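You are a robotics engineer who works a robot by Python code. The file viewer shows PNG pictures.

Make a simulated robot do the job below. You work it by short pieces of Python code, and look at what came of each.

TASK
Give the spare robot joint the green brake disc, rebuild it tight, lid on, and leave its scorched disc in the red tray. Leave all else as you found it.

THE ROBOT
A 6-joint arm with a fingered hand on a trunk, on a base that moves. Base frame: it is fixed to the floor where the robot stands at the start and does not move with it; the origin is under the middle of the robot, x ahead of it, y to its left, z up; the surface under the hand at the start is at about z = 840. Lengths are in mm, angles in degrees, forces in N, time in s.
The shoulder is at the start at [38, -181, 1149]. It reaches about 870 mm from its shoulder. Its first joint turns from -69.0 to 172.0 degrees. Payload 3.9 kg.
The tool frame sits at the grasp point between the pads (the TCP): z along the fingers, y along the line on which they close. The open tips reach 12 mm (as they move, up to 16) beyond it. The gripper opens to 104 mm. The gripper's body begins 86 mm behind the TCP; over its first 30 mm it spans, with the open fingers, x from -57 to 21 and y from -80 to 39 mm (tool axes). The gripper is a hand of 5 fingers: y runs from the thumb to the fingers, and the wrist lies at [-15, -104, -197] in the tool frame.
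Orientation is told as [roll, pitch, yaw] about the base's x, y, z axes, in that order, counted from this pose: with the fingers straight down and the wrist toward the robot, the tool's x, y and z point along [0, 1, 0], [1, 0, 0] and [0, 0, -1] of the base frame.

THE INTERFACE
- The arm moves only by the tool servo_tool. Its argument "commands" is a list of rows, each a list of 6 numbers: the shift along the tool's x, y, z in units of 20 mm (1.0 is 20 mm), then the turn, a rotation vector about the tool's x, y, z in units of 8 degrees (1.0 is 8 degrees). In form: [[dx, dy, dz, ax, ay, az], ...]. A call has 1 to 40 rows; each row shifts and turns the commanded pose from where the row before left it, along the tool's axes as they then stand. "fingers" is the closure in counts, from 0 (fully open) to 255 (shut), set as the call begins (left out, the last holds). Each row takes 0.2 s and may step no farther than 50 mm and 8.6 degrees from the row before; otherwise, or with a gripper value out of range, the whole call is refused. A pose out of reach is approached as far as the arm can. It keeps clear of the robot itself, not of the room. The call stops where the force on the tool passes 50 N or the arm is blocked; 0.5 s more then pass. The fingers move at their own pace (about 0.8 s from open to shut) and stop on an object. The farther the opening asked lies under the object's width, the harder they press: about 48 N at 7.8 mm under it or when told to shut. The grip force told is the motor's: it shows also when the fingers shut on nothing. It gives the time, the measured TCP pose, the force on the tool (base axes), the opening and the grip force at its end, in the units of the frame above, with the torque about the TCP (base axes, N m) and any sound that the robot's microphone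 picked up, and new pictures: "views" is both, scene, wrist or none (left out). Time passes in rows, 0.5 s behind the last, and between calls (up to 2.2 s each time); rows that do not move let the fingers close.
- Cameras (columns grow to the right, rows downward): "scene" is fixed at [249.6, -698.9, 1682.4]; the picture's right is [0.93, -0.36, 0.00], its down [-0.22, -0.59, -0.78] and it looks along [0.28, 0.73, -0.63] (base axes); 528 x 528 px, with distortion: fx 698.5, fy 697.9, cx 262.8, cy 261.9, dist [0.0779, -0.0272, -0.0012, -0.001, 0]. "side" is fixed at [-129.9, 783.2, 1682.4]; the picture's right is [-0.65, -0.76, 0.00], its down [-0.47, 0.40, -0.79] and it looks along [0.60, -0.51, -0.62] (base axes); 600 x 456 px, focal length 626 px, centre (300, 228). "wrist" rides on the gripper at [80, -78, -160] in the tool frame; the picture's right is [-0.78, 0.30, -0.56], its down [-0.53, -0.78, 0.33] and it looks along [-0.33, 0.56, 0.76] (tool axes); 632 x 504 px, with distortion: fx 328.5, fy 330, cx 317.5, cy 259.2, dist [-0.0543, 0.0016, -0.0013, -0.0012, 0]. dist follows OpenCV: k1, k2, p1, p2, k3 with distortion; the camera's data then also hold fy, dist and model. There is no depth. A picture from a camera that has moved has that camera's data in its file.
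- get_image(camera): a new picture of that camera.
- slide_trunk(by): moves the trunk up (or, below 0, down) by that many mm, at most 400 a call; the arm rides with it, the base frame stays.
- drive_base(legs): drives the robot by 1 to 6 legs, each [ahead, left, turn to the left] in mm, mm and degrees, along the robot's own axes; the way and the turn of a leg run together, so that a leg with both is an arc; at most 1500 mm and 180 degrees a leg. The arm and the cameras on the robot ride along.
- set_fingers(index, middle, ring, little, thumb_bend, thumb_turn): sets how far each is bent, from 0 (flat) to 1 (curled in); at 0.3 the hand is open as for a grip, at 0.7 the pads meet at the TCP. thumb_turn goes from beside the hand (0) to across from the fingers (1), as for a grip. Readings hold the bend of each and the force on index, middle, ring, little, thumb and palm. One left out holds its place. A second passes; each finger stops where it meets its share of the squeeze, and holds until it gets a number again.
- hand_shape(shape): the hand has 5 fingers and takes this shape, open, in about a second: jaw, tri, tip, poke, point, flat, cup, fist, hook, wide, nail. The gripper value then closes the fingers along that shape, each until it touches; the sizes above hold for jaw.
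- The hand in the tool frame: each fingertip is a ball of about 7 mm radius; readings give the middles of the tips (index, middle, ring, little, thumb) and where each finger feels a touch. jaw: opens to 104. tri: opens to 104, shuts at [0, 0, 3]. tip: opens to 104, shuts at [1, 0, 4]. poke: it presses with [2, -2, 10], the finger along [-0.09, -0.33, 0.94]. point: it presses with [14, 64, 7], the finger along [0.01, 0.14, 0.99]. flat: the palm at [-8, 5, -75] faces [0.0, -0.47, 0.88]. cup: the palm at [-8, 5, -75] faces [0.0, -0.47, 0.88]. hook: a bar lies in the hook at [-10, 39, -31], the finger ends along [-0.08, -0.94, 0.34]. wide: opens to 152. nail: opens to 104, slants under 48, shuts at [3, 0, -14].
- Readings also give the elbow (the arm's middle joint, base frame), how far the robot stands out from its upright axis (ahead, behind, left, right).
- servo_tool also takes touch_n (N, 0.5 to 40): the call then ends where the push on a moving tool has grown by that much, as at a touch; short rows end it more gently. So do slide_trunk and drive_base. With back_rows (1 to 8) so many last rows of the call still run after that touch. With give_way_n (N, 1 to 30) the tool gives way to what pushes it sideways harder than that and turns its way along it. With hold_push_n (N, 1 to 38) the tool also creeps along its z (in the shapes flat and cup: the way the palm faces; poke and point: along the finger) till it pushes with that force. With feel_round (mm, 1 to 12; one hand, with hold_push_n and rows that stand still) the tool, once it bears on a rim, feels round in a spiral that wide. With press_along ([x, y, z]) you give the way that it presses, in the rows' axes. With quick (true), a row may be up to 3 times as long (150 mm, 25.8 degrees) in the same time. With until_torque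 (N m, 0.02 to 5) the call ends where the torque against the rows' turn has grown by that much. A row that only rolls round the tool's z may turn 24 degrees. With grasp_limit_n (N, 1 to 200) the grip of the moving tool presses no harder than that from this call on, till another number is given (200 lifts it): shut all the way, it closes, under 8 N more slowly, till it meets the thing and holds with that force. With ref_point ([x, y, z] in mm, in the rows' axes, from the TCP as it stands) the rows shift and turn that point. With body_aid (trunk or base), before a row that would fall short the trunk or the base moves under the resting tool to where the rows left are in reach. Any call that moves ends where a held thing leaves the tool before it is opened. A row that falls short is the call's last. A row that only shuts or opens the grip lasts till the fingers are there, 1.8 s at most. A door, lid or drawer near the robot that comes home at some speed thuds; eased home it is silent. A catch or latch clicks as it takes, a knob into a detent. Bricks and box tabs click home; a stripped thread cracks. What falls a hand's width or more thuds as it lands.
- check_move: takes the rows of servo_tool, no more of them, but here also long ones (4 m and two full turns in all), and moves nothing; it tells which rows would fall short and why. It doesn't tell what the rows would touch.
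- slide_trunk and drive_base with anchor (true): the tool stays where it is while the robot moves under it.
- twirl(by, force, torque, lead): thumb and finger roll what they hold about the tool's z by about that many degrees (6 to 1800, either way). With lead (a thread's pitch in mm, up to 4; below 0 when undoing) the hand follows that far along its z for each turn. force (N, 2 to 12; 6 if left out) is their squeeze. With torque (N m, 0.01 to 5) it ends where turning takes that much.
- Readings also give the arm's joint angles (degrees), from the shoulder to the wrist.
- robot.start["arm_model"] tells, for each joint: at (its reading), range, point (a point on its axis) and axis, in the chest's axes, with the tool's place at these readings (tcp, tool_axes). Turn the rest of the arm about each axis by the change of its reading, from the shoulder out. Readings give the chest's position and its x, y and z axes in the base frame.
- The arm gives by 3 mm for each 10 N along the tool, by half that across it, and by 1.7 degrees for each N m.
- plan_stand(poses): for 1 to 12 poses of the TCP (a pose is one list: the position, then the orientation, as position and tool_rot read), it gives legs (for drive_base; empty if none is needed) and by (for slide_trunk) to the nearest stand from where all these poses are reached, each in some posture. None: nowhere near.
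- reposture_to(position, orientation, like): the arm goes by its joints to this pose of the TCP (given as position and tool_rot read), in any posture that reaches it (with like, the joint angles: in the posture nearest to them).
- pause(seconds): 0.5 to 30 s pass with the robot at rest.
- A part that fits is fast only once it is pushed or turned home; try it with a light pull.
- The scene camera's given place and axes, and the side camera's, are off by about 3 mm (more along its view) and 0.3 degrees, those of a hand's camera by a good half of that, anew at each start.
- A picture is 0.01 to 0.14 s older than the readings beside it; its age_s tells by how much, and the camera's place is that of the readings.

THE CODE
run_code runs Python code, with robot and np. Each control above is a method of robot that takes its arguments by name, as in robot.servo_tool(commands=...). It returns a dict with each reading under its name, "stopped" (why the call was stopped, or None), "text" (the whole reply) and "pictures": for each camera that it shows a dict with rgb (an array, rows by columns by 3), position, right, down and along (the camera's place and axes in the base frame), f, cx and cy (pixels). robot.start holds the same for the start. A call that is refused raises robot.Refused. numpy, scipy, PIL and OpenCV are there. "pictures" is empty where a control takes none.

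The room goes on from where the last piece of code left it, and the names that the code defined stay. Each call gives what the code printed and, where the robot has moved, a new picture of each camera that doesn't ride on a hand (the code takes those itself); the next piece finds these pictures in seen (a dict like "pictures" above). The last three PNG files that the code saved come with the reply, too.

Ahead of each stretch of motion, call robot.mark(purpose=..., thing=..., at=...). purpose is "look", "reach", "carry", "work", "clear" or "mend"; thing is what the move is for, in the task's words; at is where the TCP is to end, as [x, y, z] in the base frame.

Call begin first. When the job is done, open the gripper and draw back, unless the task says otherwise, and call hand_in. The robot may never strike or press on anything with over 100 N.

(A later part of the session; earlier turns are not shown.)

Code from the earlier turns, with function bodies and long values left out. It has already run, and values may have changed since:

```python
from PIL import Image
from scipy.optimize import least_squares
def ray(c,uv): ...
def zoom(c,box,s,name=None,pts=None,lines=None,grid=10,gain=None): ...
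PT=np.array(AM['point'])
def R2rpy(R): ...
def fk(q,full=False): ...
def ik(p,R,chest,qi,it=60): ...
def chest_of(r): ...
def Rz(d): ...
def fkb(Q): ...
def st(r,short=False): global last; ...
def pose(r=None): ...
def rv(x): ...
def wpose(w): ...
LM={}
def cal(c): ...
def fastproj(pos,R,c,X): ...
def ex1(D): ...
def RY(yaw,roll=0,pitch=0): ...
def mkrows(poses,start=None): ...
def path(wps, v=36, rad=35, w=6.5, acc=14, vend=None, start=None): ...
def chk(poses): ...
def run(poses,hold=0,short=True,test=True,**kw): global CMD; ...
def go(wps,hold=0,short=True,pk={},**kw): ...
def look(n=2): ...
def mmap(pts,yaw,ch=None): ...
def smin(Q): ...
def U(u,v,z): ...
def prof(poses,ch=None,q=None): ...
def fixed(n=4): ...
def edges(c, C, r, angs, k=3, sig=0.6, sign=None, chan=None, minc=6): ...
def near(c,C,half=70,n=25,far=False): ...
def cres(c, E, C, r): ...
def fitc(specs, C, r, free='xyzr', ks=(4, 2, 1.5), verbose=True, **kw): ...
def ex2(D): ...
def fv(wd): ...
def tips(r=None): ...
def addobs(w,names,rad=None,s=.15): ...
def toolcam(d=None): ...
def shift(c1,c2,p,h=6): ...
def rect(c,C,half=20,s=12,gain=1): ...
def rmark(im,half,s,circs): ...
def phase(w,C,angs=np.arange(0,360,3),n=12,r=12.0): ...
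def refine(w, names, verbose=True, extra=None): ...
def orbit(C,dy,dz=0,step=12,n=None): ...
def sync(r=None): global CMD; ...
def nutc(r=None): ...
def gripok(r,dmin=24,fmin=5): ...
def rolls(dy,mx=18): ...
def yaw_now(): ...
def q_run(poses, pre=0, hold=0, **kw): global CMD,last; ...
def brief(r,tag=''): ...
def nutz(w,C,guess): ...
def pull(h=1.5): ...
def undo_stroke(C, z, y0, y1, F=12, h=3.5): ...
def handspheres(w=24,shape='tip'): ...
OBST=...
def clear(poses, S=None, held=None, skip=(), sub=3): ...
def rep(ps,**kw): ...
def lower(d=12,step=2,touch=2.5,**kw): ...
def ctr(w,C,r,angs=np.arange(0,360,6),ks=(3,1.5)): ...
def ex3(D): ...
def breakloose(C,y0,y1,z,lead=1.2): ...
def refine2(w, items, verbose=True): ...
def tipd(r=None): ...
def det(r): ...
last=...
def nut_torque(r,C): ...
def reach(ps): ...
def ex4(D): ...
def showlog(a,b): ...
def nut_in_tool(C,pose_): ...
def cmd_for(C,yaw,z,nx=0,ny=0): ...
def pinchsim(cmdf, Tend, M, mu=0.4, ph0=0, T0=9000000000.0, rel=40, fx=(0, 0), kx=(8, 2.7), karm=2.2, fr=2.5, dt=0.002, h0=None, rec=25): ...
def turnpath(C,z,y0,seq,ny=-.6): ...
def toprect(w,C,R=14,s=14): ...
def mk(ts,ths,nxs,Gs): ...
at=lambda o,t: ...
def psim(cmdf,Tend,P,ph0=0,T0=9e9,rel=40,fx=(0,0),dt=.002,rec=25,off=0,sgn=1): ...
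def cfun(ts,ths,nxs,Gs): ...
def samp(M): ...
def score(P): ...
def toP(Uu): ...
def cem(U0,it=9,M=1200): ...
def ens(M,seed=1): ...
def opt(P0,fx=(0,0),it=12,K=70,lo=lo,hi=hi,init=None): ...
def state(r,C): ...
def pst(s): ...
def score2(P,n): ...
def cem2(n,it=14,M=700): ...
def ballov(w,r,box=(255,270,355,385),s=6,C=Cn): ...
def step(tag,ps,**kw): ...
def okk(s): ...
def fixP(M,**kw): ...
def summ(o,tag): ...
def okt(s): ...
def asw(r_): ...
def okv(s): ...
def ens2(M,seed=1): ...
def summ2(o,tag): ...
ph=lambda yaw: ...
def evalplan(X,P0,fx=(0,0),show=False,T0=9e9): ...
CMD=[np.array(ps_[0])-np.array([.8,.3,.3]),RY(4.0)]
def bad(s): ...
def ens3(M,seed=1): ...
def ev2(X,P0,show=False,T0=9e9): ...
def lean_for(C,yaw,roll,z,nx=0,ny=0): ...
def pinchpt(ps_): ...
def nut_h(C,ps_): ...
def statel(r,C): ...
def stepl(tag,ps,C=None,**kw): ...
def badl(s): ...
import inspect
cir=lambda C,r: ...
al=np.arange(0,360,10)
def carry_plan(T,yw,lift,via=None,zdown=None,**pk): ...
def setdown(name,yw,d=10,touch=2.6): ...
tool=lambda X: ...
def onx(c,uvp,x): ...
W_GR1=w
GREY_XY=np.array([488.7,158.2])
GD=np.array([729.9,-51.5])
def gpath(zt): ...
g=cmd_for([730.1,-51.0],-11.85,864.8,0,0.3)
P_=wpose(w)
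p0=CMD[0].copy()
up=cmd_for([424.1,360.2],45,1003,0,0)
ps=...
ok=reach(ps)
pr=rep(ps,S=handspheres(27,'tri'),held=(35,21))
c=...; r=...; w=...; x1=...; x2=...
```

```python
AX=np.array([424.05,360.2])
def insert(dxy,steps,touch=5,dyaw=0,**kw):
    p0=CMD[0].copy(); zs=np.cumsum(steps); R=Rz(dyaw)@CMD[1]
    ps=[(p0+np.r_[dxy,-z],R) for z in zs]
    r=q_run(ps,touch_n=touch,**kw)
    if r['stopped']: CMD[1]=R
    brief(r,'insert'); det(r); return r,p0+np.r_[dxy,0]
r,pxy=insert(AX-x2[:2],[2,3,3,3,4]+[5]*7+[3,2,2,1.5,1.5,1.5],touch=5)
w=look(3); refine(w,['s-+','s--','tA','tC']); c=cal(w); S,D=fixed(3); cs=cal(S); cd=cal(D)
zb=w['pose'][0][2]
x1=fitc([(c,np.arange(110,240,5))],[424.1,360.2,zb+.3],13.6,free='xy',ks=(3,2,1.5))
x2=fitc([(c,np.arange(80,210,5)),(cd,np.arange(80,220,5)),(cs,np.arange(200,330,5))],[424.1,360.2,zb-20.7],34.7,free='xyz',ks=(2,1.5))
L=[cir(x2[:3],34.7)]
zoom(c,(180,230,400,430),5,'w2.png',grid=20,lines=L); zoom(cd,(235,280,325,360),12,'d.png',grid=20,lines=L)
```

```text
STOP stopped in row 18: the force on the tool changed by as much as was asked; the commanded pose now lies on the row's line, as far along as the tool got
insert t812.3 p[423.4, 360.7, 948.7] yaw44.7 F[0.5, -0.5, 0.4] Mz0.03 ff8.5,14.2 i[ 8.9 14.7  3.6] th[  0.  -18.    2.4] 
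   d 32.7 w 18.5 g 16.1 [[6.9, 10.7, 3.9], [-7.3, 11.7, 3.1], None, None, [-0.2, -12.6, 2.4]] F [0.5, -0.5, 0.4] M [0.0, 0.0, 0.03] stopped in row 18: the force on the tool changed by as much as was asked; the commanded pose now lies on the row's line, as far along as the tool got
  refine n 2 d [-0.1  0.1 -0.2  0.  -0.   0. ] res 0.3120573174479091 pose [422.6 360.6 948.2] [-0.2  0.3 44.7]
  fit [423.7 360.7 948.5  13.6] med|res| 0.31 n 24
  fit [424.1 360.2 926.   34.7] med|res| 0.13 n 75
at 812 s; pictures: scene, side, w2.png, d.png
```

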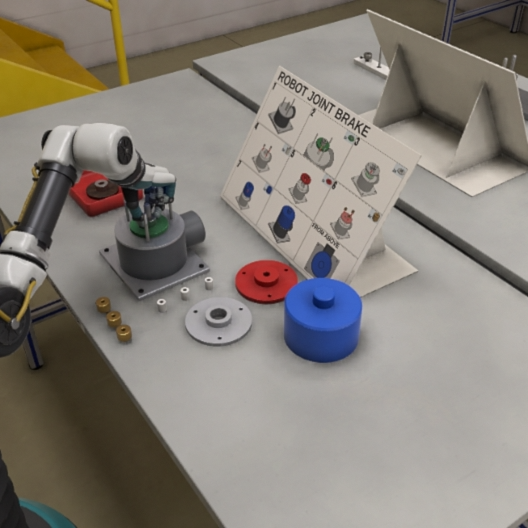

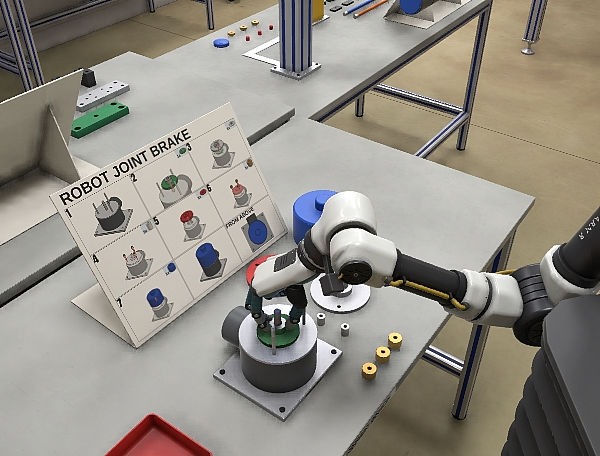

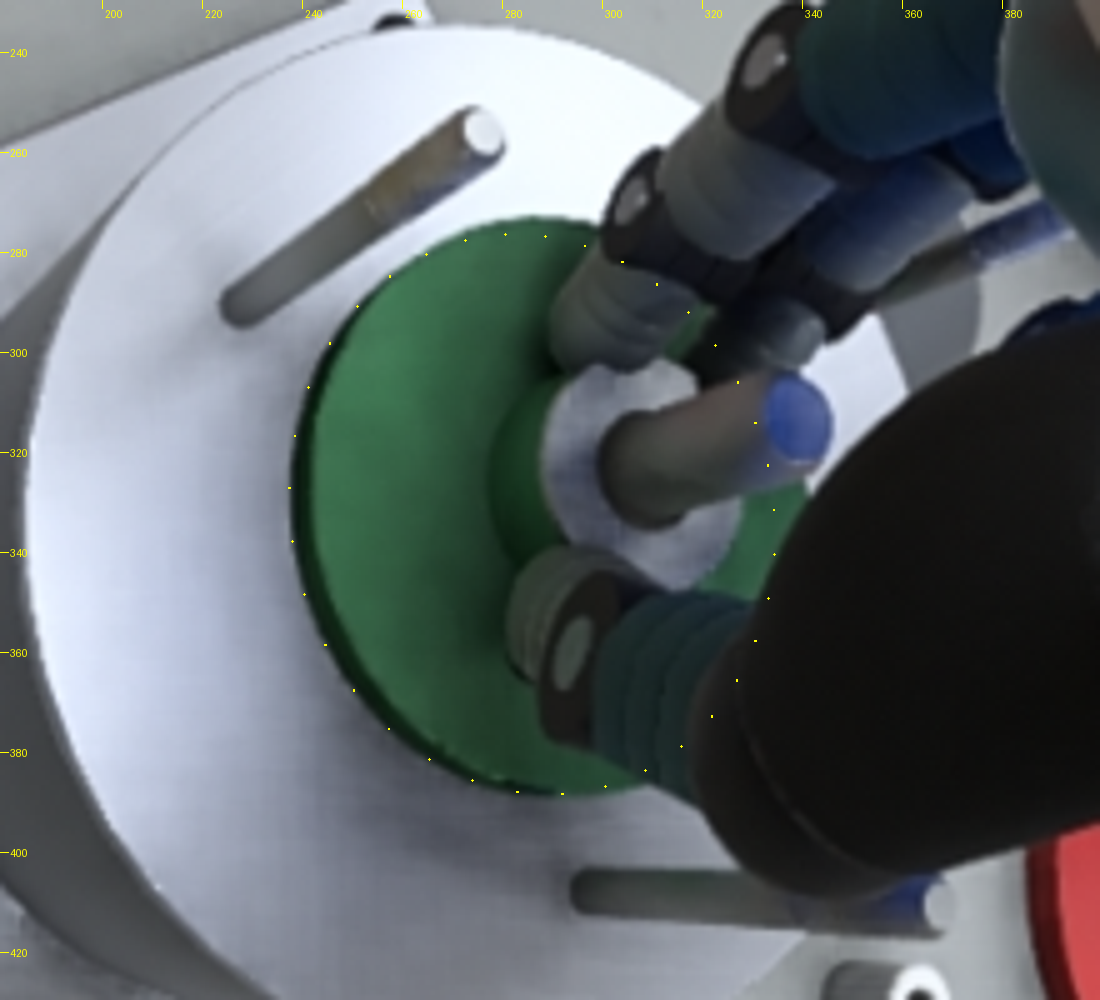

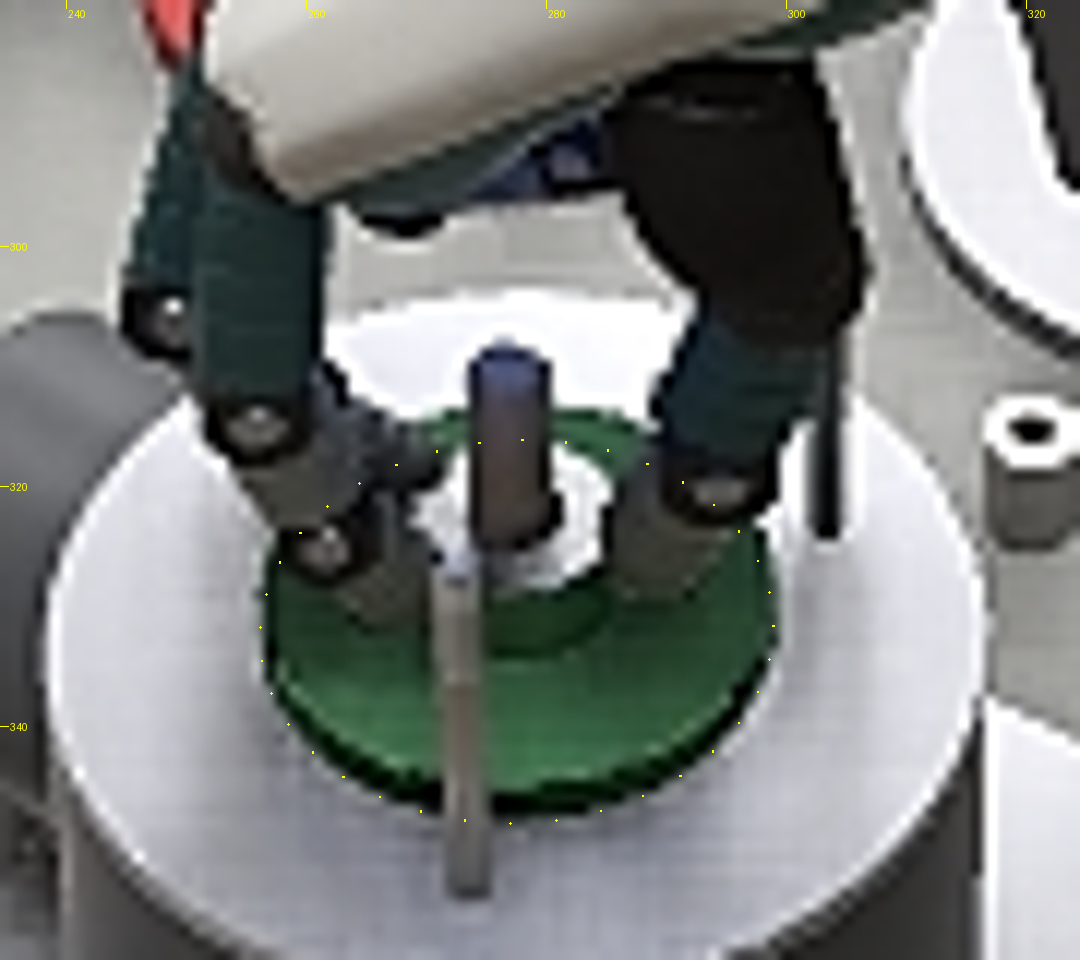

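```python
OBST['disc']=(424.1,360.2,35,935); OBST['dhub']=(424.1,360.2,13.5,948)
CMD[0]=np.array([423.0,360.5,948.4]); p0=CMD[0].copy()
g=cmd_for(GREY_XY,50,862.3,0,0.3)
ps=path([(p0+[0,0,78],None),(U(578,125,1020),48),(np.r_[g[0][:2]+[6,8],915],50),(g[0]+[0,0,25],50),g],rad=[14,45,22,10],vend=3)
ok=reach(ps); print(ok); pr=rep(ps,S=handspheres(58,'tri'),skip=('disc','dhub','grey','ghub')); print(pr[:,:3].tolist())
k=int(np.argmax(pr[:,2]>1012))+1
if ok[0] and pr[:,4].min()>25:
    robot.mark(purpose='clear',thing='green brake disc',at=[float(x) for x in ps[k-1][0]])
    r=q_run(ps[:k],pre=1,fingers=fv(38)); brief(r,'up')
    if not r['stopped']:
        robot.mark(purpose='reach',thing='grey plate',at=[float(x) for x in g[0]])
        ps2=path([(U(578,125,1020),48),(np.r_[g[0][:2]+[6,8],915],50),(g[0]+[0,0,25],50),g],rad=[45,22,10],vend=3)
        pr=rep(ps2,S=handspheres(58,'tri'),skip=('disc','dhub','grey','ghub'))
        r=q_run(ps2,hold=1,fingers=fv(58)); brief(r,'down')
        if not r['stopped'] and np.linalg.norm(r['ft_force'])<4:
            r=q_run([],hold=3,fingers=255,grasp_limit_n=22); brief(r,'grip'); det(r); print(r['fingertips'],r['finger forces'])
        w=look(3); refine(w,['s--','s+-']); Image.fromarray(w['rgb']).save('w.png'); W_GR3=w
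        S,D=fixed(4); S6,D6=S,D; zoom(D,(235,280,325,360),12,'d.png',grid=20)
```

```text
(True, 'every row is in reach')
Traceback (most recent call last):
  File "code53", line 26, in rep
    pr=prof(ps); print('rows',len(ps),'margin',pr[:,3].min(),'smin',pr[:,4].min(),'dq',pr[:,5].max(),clear(ps,**kw)); return pr
  File "code26", line 6, in prof
    q2,e=ik(p,R,ch,q); out.append((*p,margin(q2) if e<1 else -99,smin(q2[None])[0],np.abs(q2-q).max(),*q2[IDX])); q=q2
         ~~^^^^^^^^^^
  File "code5", line 24, in ik
    x,Rx,pts,axs=fk(q,True)
                 ~~^^^^^^^^
  File "code5", line 16, in fk
    pts.append(R@PT[i]+p); axs.append(R@AX[i])
                                      ~^~~~~~
ValueError: matmul: Input operand 1 does not have enough dimensions (has 0, gufunc core with signature (n?,k),(k,m?)->(n?,m?) requires 1)
at 812 s; pictures: scene, side
```

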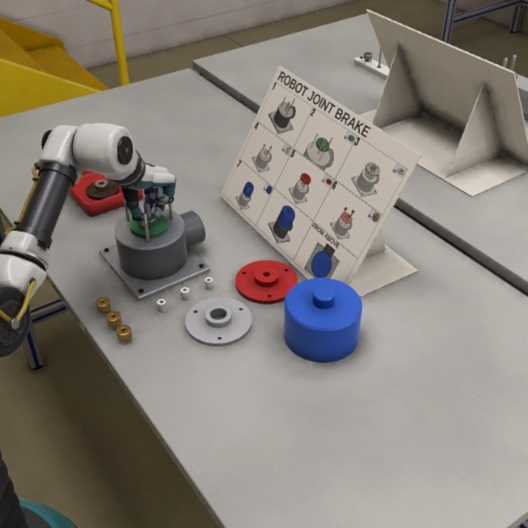

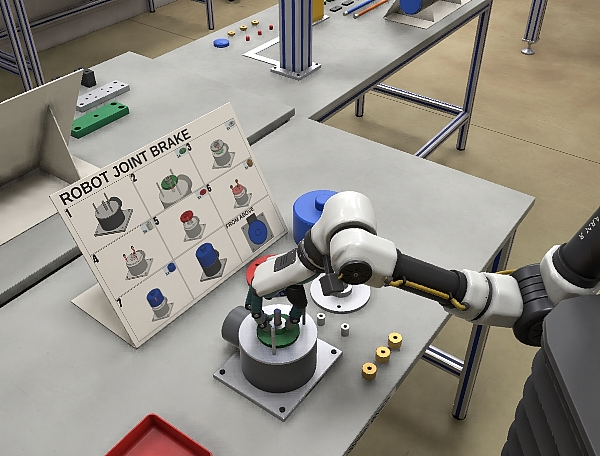

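```python
AXIS=np.array([424.05,360.2])
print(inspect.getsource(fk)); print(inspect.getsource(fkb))
am=robot.start['arm_model']; print(type(am), am if len(str(am))<1800 else str(am)[:1800]); print(PT)
```

```text
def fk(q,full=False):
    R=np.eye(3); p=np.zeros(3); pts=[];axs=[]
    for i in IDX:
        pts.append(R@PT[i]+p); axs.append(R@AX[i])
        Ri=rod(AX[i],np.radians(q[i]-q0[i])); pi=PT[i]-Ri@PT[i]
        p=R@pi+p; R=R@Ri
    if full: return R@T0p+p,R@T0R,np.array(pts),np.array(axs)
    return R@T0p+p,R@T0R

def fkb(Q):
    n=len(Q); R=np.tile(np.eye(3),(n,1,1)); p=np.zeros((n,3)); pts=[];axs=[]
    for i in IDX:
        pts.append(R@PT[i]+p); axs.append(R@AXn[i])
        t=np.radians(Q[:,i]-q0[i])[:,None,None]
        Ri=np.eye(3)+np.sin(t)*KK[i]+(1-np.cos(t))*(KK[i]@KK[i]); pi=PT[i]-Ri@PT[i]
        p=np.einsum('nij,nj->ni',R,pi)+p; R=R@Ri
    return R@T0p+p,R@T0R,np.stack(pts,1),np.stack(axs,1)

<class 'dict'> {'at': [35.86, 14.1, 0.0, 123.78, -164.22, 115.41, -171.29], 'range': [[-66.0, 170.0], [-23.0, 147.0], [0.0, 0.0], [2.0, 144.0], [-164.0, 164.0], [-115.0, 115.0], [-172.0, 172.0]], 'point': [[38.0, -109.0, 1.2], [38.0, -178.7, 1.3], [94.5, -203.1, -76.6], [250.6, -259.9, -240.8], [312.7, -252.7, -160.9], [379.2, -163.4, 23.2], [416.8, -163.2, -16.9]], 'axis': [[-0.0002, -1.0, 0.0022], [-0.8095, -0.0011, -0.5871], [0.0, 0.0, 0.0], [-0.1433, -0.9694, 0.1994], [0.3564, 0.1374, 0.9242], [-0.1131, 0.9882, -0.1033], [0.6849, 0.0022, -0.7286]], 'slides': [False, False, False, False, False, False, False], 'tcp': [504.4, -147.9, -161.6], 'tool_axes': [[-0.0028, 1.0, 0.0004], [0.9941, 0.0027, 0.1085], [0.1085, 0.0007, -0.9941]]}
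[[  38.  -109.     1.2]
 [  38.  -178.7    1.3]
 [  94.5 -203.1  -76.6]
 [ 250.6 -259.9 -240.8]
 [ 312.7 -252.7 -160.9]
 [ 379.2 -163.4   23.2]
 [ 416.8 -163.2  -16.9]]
at 812 s; pictures: none, as the robot has not moved
```

```python
AX=np.array(am['axis'])
ch_=chest_of(last); q_,e_=ik(*pose(),ch_,np.array(last['joint angles'])); print(q_,last['joint angles'],e_)
pr=rep(ps,S=handspheres(58,'tri'),skip=('disc','dhub','grey','ghub')); print(pr[:,:3].tolist())
top=p0+[0,0,72]
ps1=path([(top,None)],v=24,acc=10,vend=12)
if ok[0] and pr[:,4].min()>25:
    robot.mark(purpose='clear',thing='green brake disc',at=[float(x) for x in top])
    r=q_run(ps1,pre=1,fingers=fv(38)); brief(r,'up')
    if not r['stopped']:
        robot.mark(purpose='reach',thing='grey plate',at=[float(x) for x in g[0]])
        ps2=path([(U(578,125,1020),48),(np.r_[g[0][:2]+[6,8],915],50),(g[0]+[0,0,25],50),g],rad=[45,22,10],vend=3)
        pr=rep(ps2,S=handspheres(58,'tri'),skip=('disc','dhub','grey','ghub'))
        r=q_run(ps2,hold=1,fingers=fv(58)); brief(r,'down')
        if not r['stopped'] and np.linalg.norm(r['ft_force'])<4:
            r=q_run([],hold=3,fingers=255,grasp_limit_n=22); brief(r,'grip'); det(r); print(r['fingertips'],r['finger forces'])
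        w=look(3); refine(w,['s--','s+-']); Image.fromarray(w['rgb']).save('w.png'); W_GR3=w
        S,D=fixed(4); S6,D6=S,D; zoom(D,(235,280,325,360),12,'d.png',grid=20)
```

```text
[  7.7   9.8   0.  109.2   5.1 -80.4   8.4] [7.4, 9.5, 0.0, 109.9, 4.6, -80.7, 8.3] 0.03221104557226735
rows 15 margin 23.0 smin 34.0 dq 10.0 [(3.7, 'stB', [423.0, 360.0, 973.0]), (11.2, 'stC', [423.0, 360.0, 973.0]), (13.6, 'housing', [423.0, 360.0, 952.0]), (15.6, 'boss', [423.0, 360.0, 952.0])]
[[423.0, 360.0, 958.0], [423.0, 360.0, 981.0], [423.0, 360.0, 1016.0], [445.0, 340.0, 1025.0], [471.0, 316.0, 1024.0], [496.0, 292.0, 1022.0], [518.0, 266.0, 1016.0], [523.0, 238.0, 996.0], [514.0, 215.0, 971.0], [505.0, 193.0, 945.0], [496.0, 171.0, 920.0], [490.0, 160.0, 895.0], [489.0, 158.0, 876.0], [489.0, 158.0, 865.0], [489.0, 158.0, 862.0]]
up t814.7 p[422.3, 359.0, 1017.8] yaw44.7 F[0.4, 0.7, 0.1] Mz-0.03 ff0.1,0.0 i[ 8.4 26.4  3.6] th[  0.3 -27.3   2.4] 
rows 13 margin 23.0 smin 34.0 dq 10.0 [(20.8, 'stB', [447.0, 338.0, 1020.0]), (21.5, 'stC', [441.0, 344.0, 1020.0]), (29.2, 'red', [489.0, 158.0, 862.0]), (39.1, 'psB', [489.0, 158.0, 862.0])]
down t817.5 p[487.5, 155.0, 862.6] yaw49.6 F[0.3, 0.5, -0.5] Mz0.05 ff0.0,0.0 i[ 8.5 35.6  4. ] th[ -0.4 -36.5   2.8] 
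grip t819.4 p[487.6, 154.9, 862.7] yaw49.6 F[0.14, 0.07, 0.08] Mz-0.02 ff11.1,20.4 i[ 9.1 25.7  3.5] th[  0.  -26.9   3.3] 
   d 52.6 w 35.4 g 22.1 [[8.8, 20.6, 3.8], [-6.0, 21.8, 2.7], None, None, [-0.6, -21.7, 2.7]] F [-0.3, 0.0, -0.2] M [-0.02, -0.01, -0.02] None
[[9.1, 25.7, 3.5], [-8.4, 25.6, 3.2], [-25.2, -7.1, -63.5], [-35.8, -7.1, -67.4], [0.0, -26.9, 3.3]] [11.1, 9.9, 0.0, 0.0, 20.4, 0.0]
  refine n 2 d [ 0.7  1.5  0.4  0.  -0.  -0. ] res 0.5478825293583611 pose [487.4 156.6 862. ] [ 0.1  0.1 49.6]
at 819 s; pictures: scene, side, w.png, d.png
```

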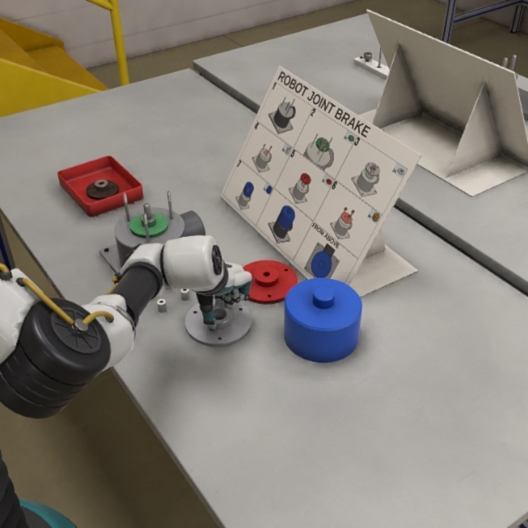

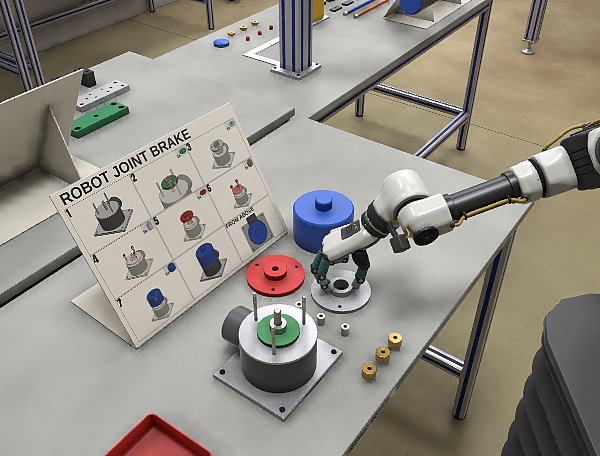

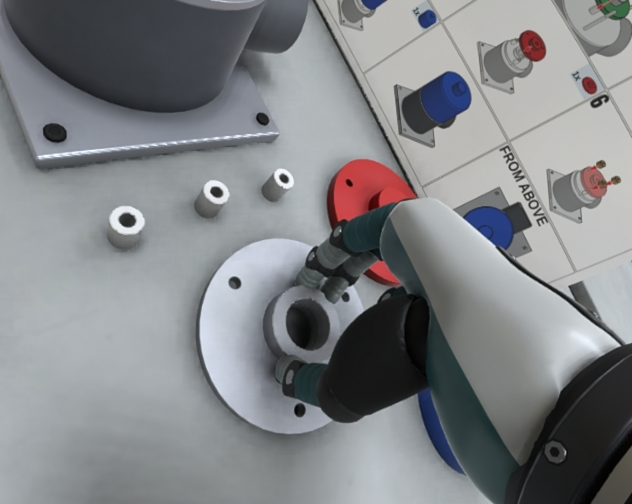

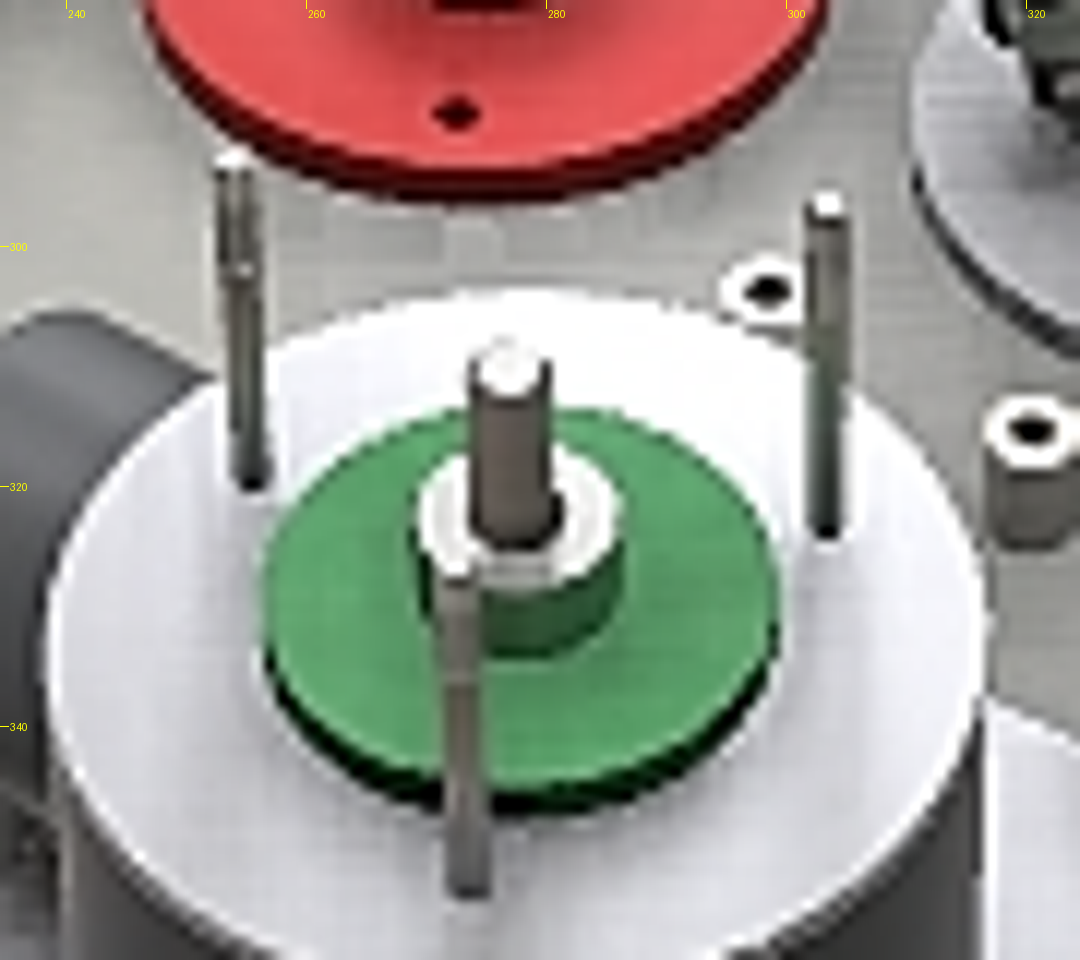

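```python
cs=cal(S6); cd=cal(D6)
xdh=fitc([(cd,al),(cs,al)],[424.1,360.2,947.7],13.7,ks=(2,1.5))
STUD=np.array([[392.3,393.45],[468.5,371.1],[411.25,316.2]]); SANG=np.degrees(np.arctan2(*(STUD-AXIS).T[::-1])); print(SANG,np.hypot(*(STUD-AXIS).T))
def plate_fit(w,C0,ang0,rh=4.2,rb=14.6,zb=12.5,rimangs=None,extra=(),verbose=True,tilt=False):
    # pose of a three-hole plate (centre of its top face, turn, optional tilt) from its edges
    c=cal(w); yw=R2rpy((w.get('pose') or wpose(w))[1])[2]; x=np.r_[C0,ang0,0,0].astype(float)
    def circs(x):
        Rm=rv([x[4],x[5],0]); out=[]
        for a in SANG: out.append((x[:3]+Rm@np.array([46*np.cos(np.radians(a+x[3])),46*np.sin(np.radians(a+x[3])),0]),rh,Rm))
        out.append((x[:3]+Rm@np.array([0,0,zb]),rb,Rm)); out.append((x[:3],57.7,Rm)); return out
    sel=[np.arange(0,360,15),yw+np.arange(-150,-20,15),np.arange(0,360,15),np.arange(0,360,8),yw+np.r_[np.arange(25,60,3),np.arange(175,205,3)]]
    for k in (3,2,1.3):
        Es=[(c,edges(c,C,r_,a,k),i) for i,((C,r_,_),a) in enumerate(zip(circs(x),sel))]
        for c2,an in extra:
            cc=circs(x); Es+=[(c2,edges(c2,cc[3][0],rb,np.arange(0,360,15),min(k,1.5)),3),(c2,edges(c2,cc[4][0],57.7,an,min(k,1.5)),4)]
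        def f(y):
            xx=np.r_[y,0,0] if not tilt else y; cc=circs(xx); o=[]
            for c2,E,i in Es:
                if not len(E): continue
                C,r_,Rm=cc[i]; d=ray(c2,E); n=Rm[:,2]; t=((C-c2['position'])@n)/(d@n); X=c2['position']+d*t[:,None]
                o.append((np.linalg.norm(X-C,axis=1)-r_)*c2['f']/t)
            return np.concatenate(o)
        s=least_squares(f,x if tilt else x[:4],loss='cauchy',f_scale=.35); x[:len(s.x)]=s.x
    if verbose: print('  plate',x.round(2),'med',np.median(np.abs(s.fun)).round(2),len(s.fun))
    return x,[cir(C,r_) for C,r_,_ in circs(x)]
w=W_GR3; c=cal(w)
for a in SANG[[0,2]]:
    fitc([(c,np.arange(0,360,10))],[487.7+46*np.cos(np.radians(a+1)),156.9+46*np.sin(np.radians(a+1)),849.2],4.2,free='xyr',ks=(3,2,1.3))
fitc([(c,np.arange(0,360,10))],[487.7,156.9,861.7],14.6,free='xyr',ks=(3,2,1.3))
x,L=plate_fit(w,[487.7,156.9,849.2],1)
zoom(c,(190,230,380,440),5,'w2.png',grid=20,lines=L)
x0,_=plate_fit(W_GR1,[424,360,1017],0); print('as lifted',W_GR1['pose'][0])
x0,_=plate_fit(W_GR1,[424,360,1017],0,tilt=True)
```

```text
fit [424.1 359.5 947.3  13.5] med|res| 0.23 n 60
[ 133.7   13.8 -106.2] [46.  45.8 45.8]
  fit [455.9 189.6 849.2   3.7] med|res| 0.06 n 36
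  fit [475.8 112.2 849.2   3.6] med|res| 0.06 n 36
  fit [488.6 156.5 861.7  15. ] med|res| 0.19 n 36
  plate [487.9 156.6 849.6   1.6   0.    0. ] med 0.22 98
  plate [ 423.8  358.7 1017.     1.7    0.     0. ] med 0.36 94
as lifted [ 423.5  359.6 1029.8]
  plate [ 423.6  358.4 1018.1    1.    -0.4   -1.6] med 0.25 92
at 819 s; pictures: w2.png
```

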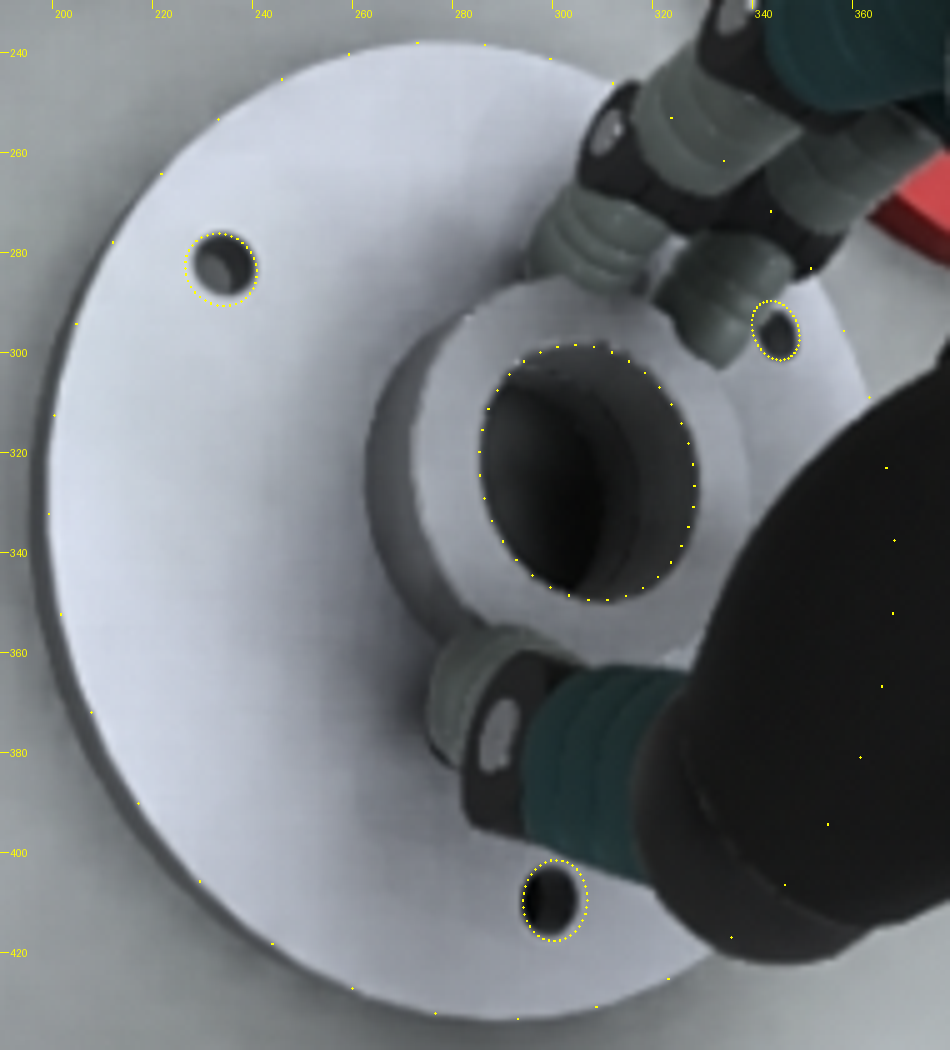

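```python
x,L=plate_fit(W_GR3,[487.7,156.9,849.2],1,rh=3.65,rb=15,zb=12)
P_=W_GR3['pose']; off=x[:2]-P_[0][:2]; dy=-x[3]; print('off',off,'dyaw',dy)
CMD[0]=P_[0].copy(); CMD[1]=RY(49.6); p0=CMD[0].copy()
yw=49.6+dy; up=(np.r_[AXIS-off,1011.5],RY(yw))
ps=path([(p0+[0,0,32],None),(U(528,50,915),49.5),(U(582,125,1026),49),(up[0]+[3,-3,22],yw),(up[0]+[0,0,9],yw),up],rad=[12,20,45,12,4],v=32,acc=10,vend=3)
ok=reach(ps); print(ok); pr=rep(ps,S=handspheres(45,'tri'),held=(58,19),skip=('grey','ghub')); print(pr[:,:3].tolist())
if ok[0] and pr[:,4].min()>25:
    robot.mark(purpose='carry',thing='grey plate: onto the studs over the green disc',at=[float(up[0][0]),float(up[0][1]),955.])
    r=q_run(ps,hold=2); brief(r,'over'); det(r)
    w=look(3); refine(w,['s-+','s--','s++']); Image.fromarray(w['rgb']).save('w.png'); c=cal(w)
    S,D=fixed(4); cs=cal(S); cd=cal(D); ex=((cd,np.arange(40,70,4)),)
    zt=w['pose'][0][2]-12.6
    x,L=plate_fit(w,[*AXIS,zt],0,rh=3.65,rb=15,zb=12); xt,_=plate_fit(w,[*AXIS,zt],0,rh=3.65,rb=15,zb=12,tilt=True)
    zoom(c,(190,230,380,440),5,'w2.png',grid=20,lines=L,pts=[LM[k] for k in ('tA','tB','tC')]); zoom(cd,(230,270,325,350),12,'d.png',grid=20,lines=L,pts=[LM[k] for k in ('tA','tB','tC')])
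```

```text
plate [487.9 156.6 849.6   0.8   0.    0. ] med 0.17 123
off [ 0.5 -0.1] dyaw -0.7471389112635629
(True, 'every row is in reach')
rows 16 margin 21.0 smin 42.0 dq 8.0 [(4.0, 'stB', [424.0, 360.0, 1012.0]), (4.5, 'stA', [424.0, 360.0, 1012.0]), (4.5, 'stC', [424.0, 360.0, 1012.0]), (16.5, 'shaft', [424.0, 360.0, 1012.0])]
[[487.0, 157.0, 869.0], [487.0, 157.0, 885.0], [495.0, 166.0, 906.0], [505.0, 184.0, 928.0], [513.0, 202.0, 952.0], [520.0, 220.0, 975.0], [527.0, 238.0, 998.0], [525.0, 260.0, 1018.0], [509.0, 283.0, 1027.0], [487.0, 303.0, 1029.0], [464.0, 324.0, 1031.0], [445.0, 341.0, 1032.0], [430.0, 354.0, 1033.0], [424.0, 360.0, 1023.0], [424.0, 360.0, 1014.0], [424.0, 360.0, 1012.0]]
over t823.1 p[422.1, 360.9, 1009.7] yaw49.2 F[0.07, 0.26, -2.52] Mz0.0 ff11.5,20.9 i[ 9.1 25.7  3.5] th[  0.  -26.9   3.3] 
   d 52.6 w 35.2 g 21.9 [[7.4, 22.2, 4.5], [-7.0, 22.3, 2.9], None, None, [-0.7, -22.1, 2.9]] F [1.0, -0.4, -2.0] M [-0.03, 0.01, 0.0] None
  refine n 2 d [ 1.1 -0.1  0.5 -0.  -0.   0. ] res 0.48195977452692773 pose [ 423.   360.6 1010.5] [-0.4  0.  49.2]
  plate [423.7 360.4 997.9   0.9   0.    0. ] med 0.38 117
  plate [423.1 360.3 999.4   0.9  -1.8   0.3] med 0.2 107
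at 823 s; pictures: scene, side, w.png, w2.png, d.png
```

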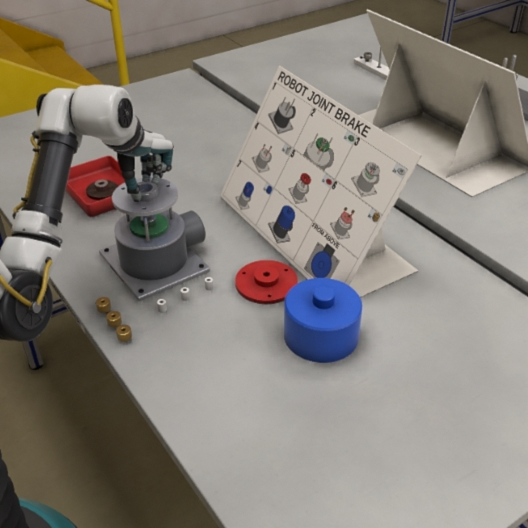

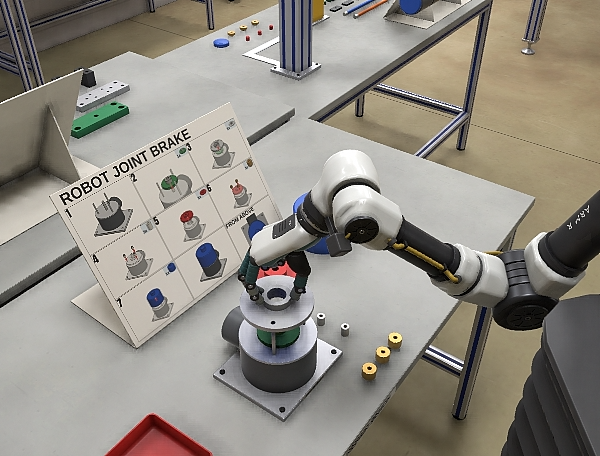

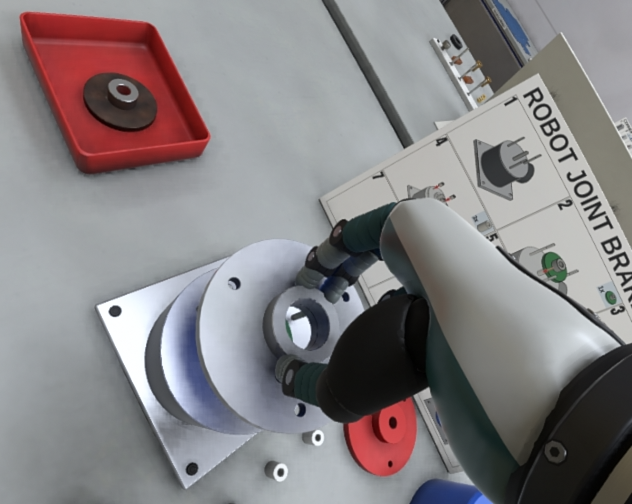

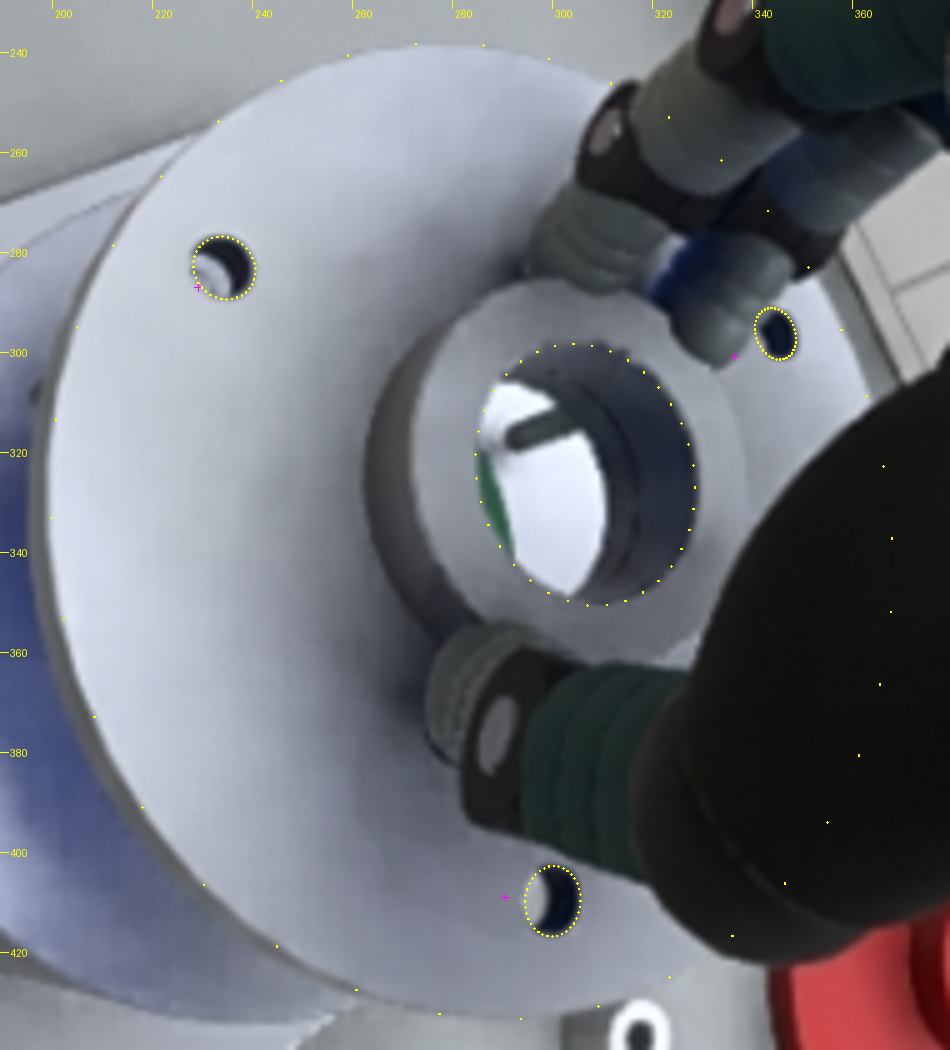

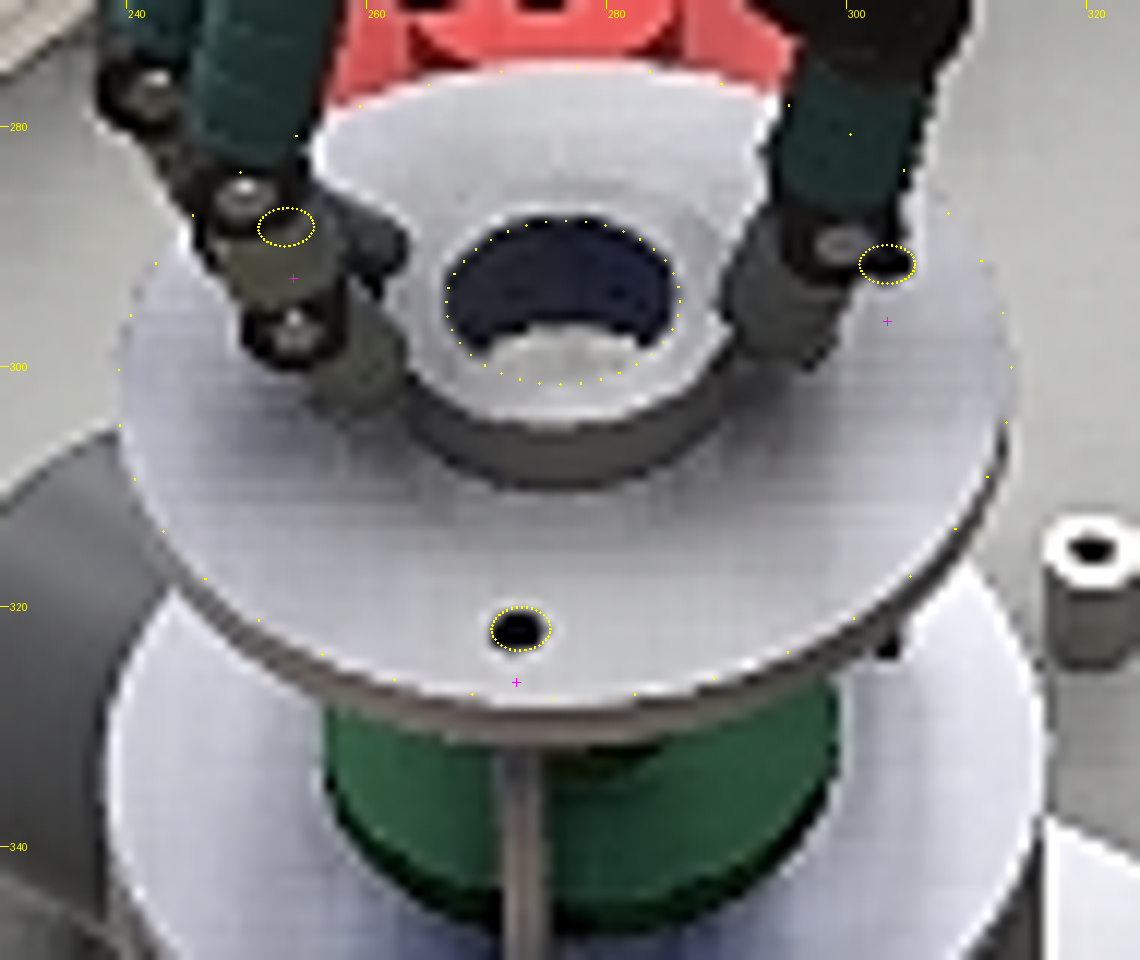

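```python
def plate_fit2(w,S,D,C0,ang0=0,rh=3.65,rb=15,zb=12,Rr=45.85,verbose=True):
    c=cal(w); cs=cal(S); cd=cal(D); yw=R2rpy((w.get('pose') or wpose(w))[1])[2]; x=np.r_[C0,ang0,0,0].astype(float); full=np.arange(0,360,15)
    def circs(x):
        Rm=rv([x[4],x[5],0]); out=[(x[:3]+Rm@np.array([Rr*np.cos(np.radians(a+x[3])),Rr*np.sin(np.radians(a+x[3])),0]),rh,Rm) for a in SANG]
        return out+[(x[:3]+Rm@np.array([0,0,zb]),rb,Rm),(x[:3],57.7,Rm)]
    spec=[(c,0,full),(c,1,yw+np.arange(-150,-20,15)),(c,2,full),(c,3,np.arange(0,360,8)),(c,4,yw+np.r_[np.arange(25,60,3),np.arange(175,205,3)]),
          (cd,0,full),(cd,3,np.arange(0,360,12)),(cd,4,np.r_[np.arange(-75,-15,4),np.arange(110,170,4)]),(cs,1,full),(cs,2,full),(cs,4,np.r_[np.arange(-10,30,4),np.arange(140,170,4)])]
    for k in (2.5,1.5,1.1):
        cc=circs(x); Es=[(c2,edges(c2,cc[i][0],cc[i][1],a,k if c2 is c else min(k,1.2)),i) for c2,i,a in spec]
        def f(y):
            cc=circs(y); o=[]
            for c2,E,i in Es:
                if not len(E): continue
                C,r_,Rm=cc[i]; d=ray(c2,E); n=Rm[:,2]; t=((C-c2['position'])@n)/(d@n); X=c2['position']+d*t[:,None]
                e=(np.linalg.norm(X-C,axis=1)-r_)*c2['f']/t
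                o.append(e-(np.median(e) if i<3 and len(e)>14 else 0))
            return np.concatenate(o)
        s=least_squares(f,x,loss='cauchy',f_scale=.3); x=s.x
    if verbose: print('  plate2',x.round(2).tolist(),'med',np.median(np.abs(s.fun)).round(2),len(s.fun))
    return x,[cir(C,r_) for C,r_,_ in circs(x)]
x,L=plate_fit2(w,S,D,[*AXIS,998],0.5)
zoom(cs,(105,170,190,225),14,'s.png',grid=20,lines=L,pts=[LM[k] for k in ('tA','tB','tC')])
```

```text
plate2 [423.88, 360.33, 997.94, 0.37, -0.51, -1.08] med 0.22 256
at 823 s; pictures: s.png
```

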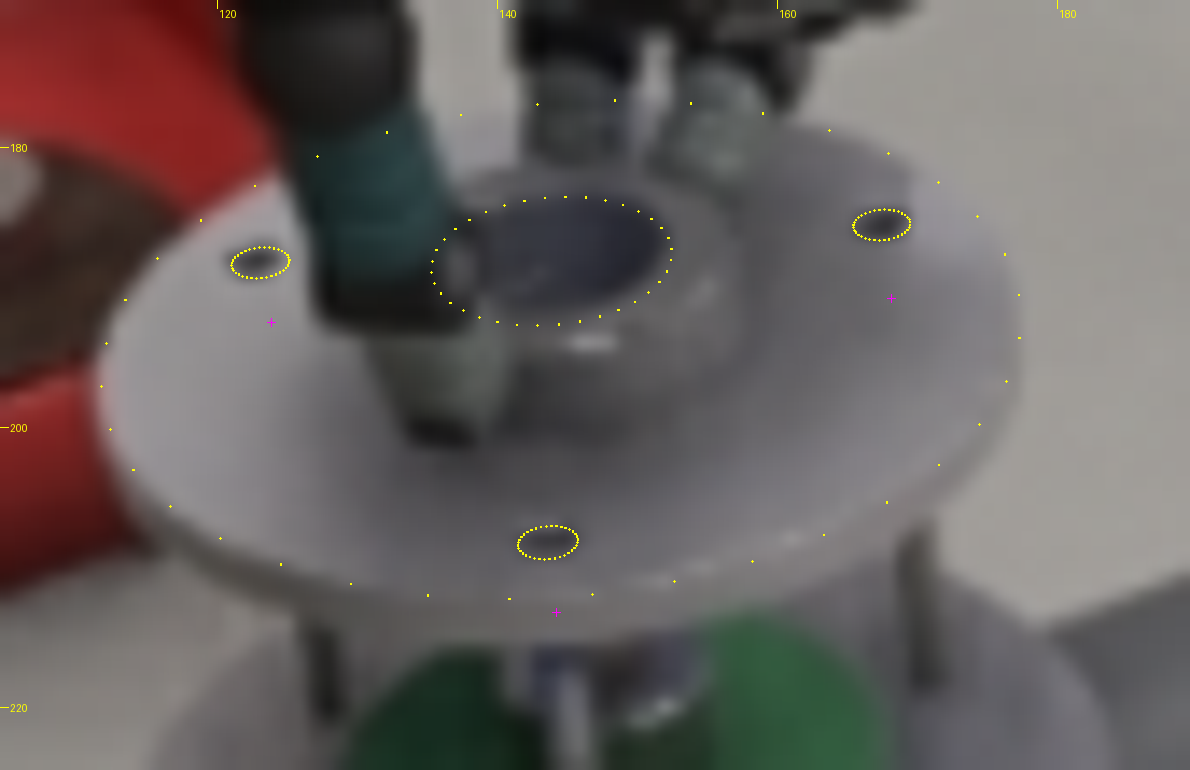

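```python
r,pxy=insert(AXIS-x[:2],[1.5,2,2.5,3,4]+[5]*7+[3,2,2,1.5,1.5,1.5,1.5],touch=5,dyaw=-x[3])
w=look(3); refine(w,['s-+','s--','tA']); c=cal(w); S,D=fixed(3); cs=cal(S); cd=cal(D)
zt=w['pose'][0][2]-12.6
xg=fitc([(c,np.r_[np.arange(75,110,3),np.arange(225,255,3)]),(cd,np.r_[np.arange(-40,-15,4),np.arange(80,220,4)]),(cs,np.arange(190,330,5))],[*AXIS,zt],57.7,free='xyz',ks=(2,1.3))
L=[cir(xg[:3],57.7)]
zoom(c,(170,230,400,450),5,'w2.png',grid=20,lines=L); zoom(cd,(230,280,325,370),12,'d.png',grid=20,lines=L)
```

```text
STOP stopped in row 19: the force on the tool changed by as much as was asked; the commanded pose now lies on the row's line, as far along as the tool got
insert t827.5 p[422.3, 361.1, 955.3] yaw48.7 F[-0.4, -0.1, -0.1] Mz0.0 ff11.7,21.2 i[ 9.1 25.7  3.5] th[  0.  -26.9   3.3] 
   d 52.6 w 34.9 g 21.6 [[8.1, 21.5, 4.2], [-7.0, 21.7, 3.0], None, None, [0.3, -21.9, 2.8]] F [-0.4, -0.1, -0.1] M [0.05, -0.02, 0.0] stopped in row 19: the force on the tool changed by as much as was asked; the commanded pose now lies on the row's line, as far along as the tool got
  refine n 2 d [-0.3 -0.3  0.  -0.   0.   0. ] res 0.14207254418124649 pose [423.  360.9 955.1] [-0.2 -0.  48.7]
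  fit [423.8 360.9 941.6  57.7] med|res| 0.08 n 81
at 827 s; pictures: scene, side, w2.png, d.png
```

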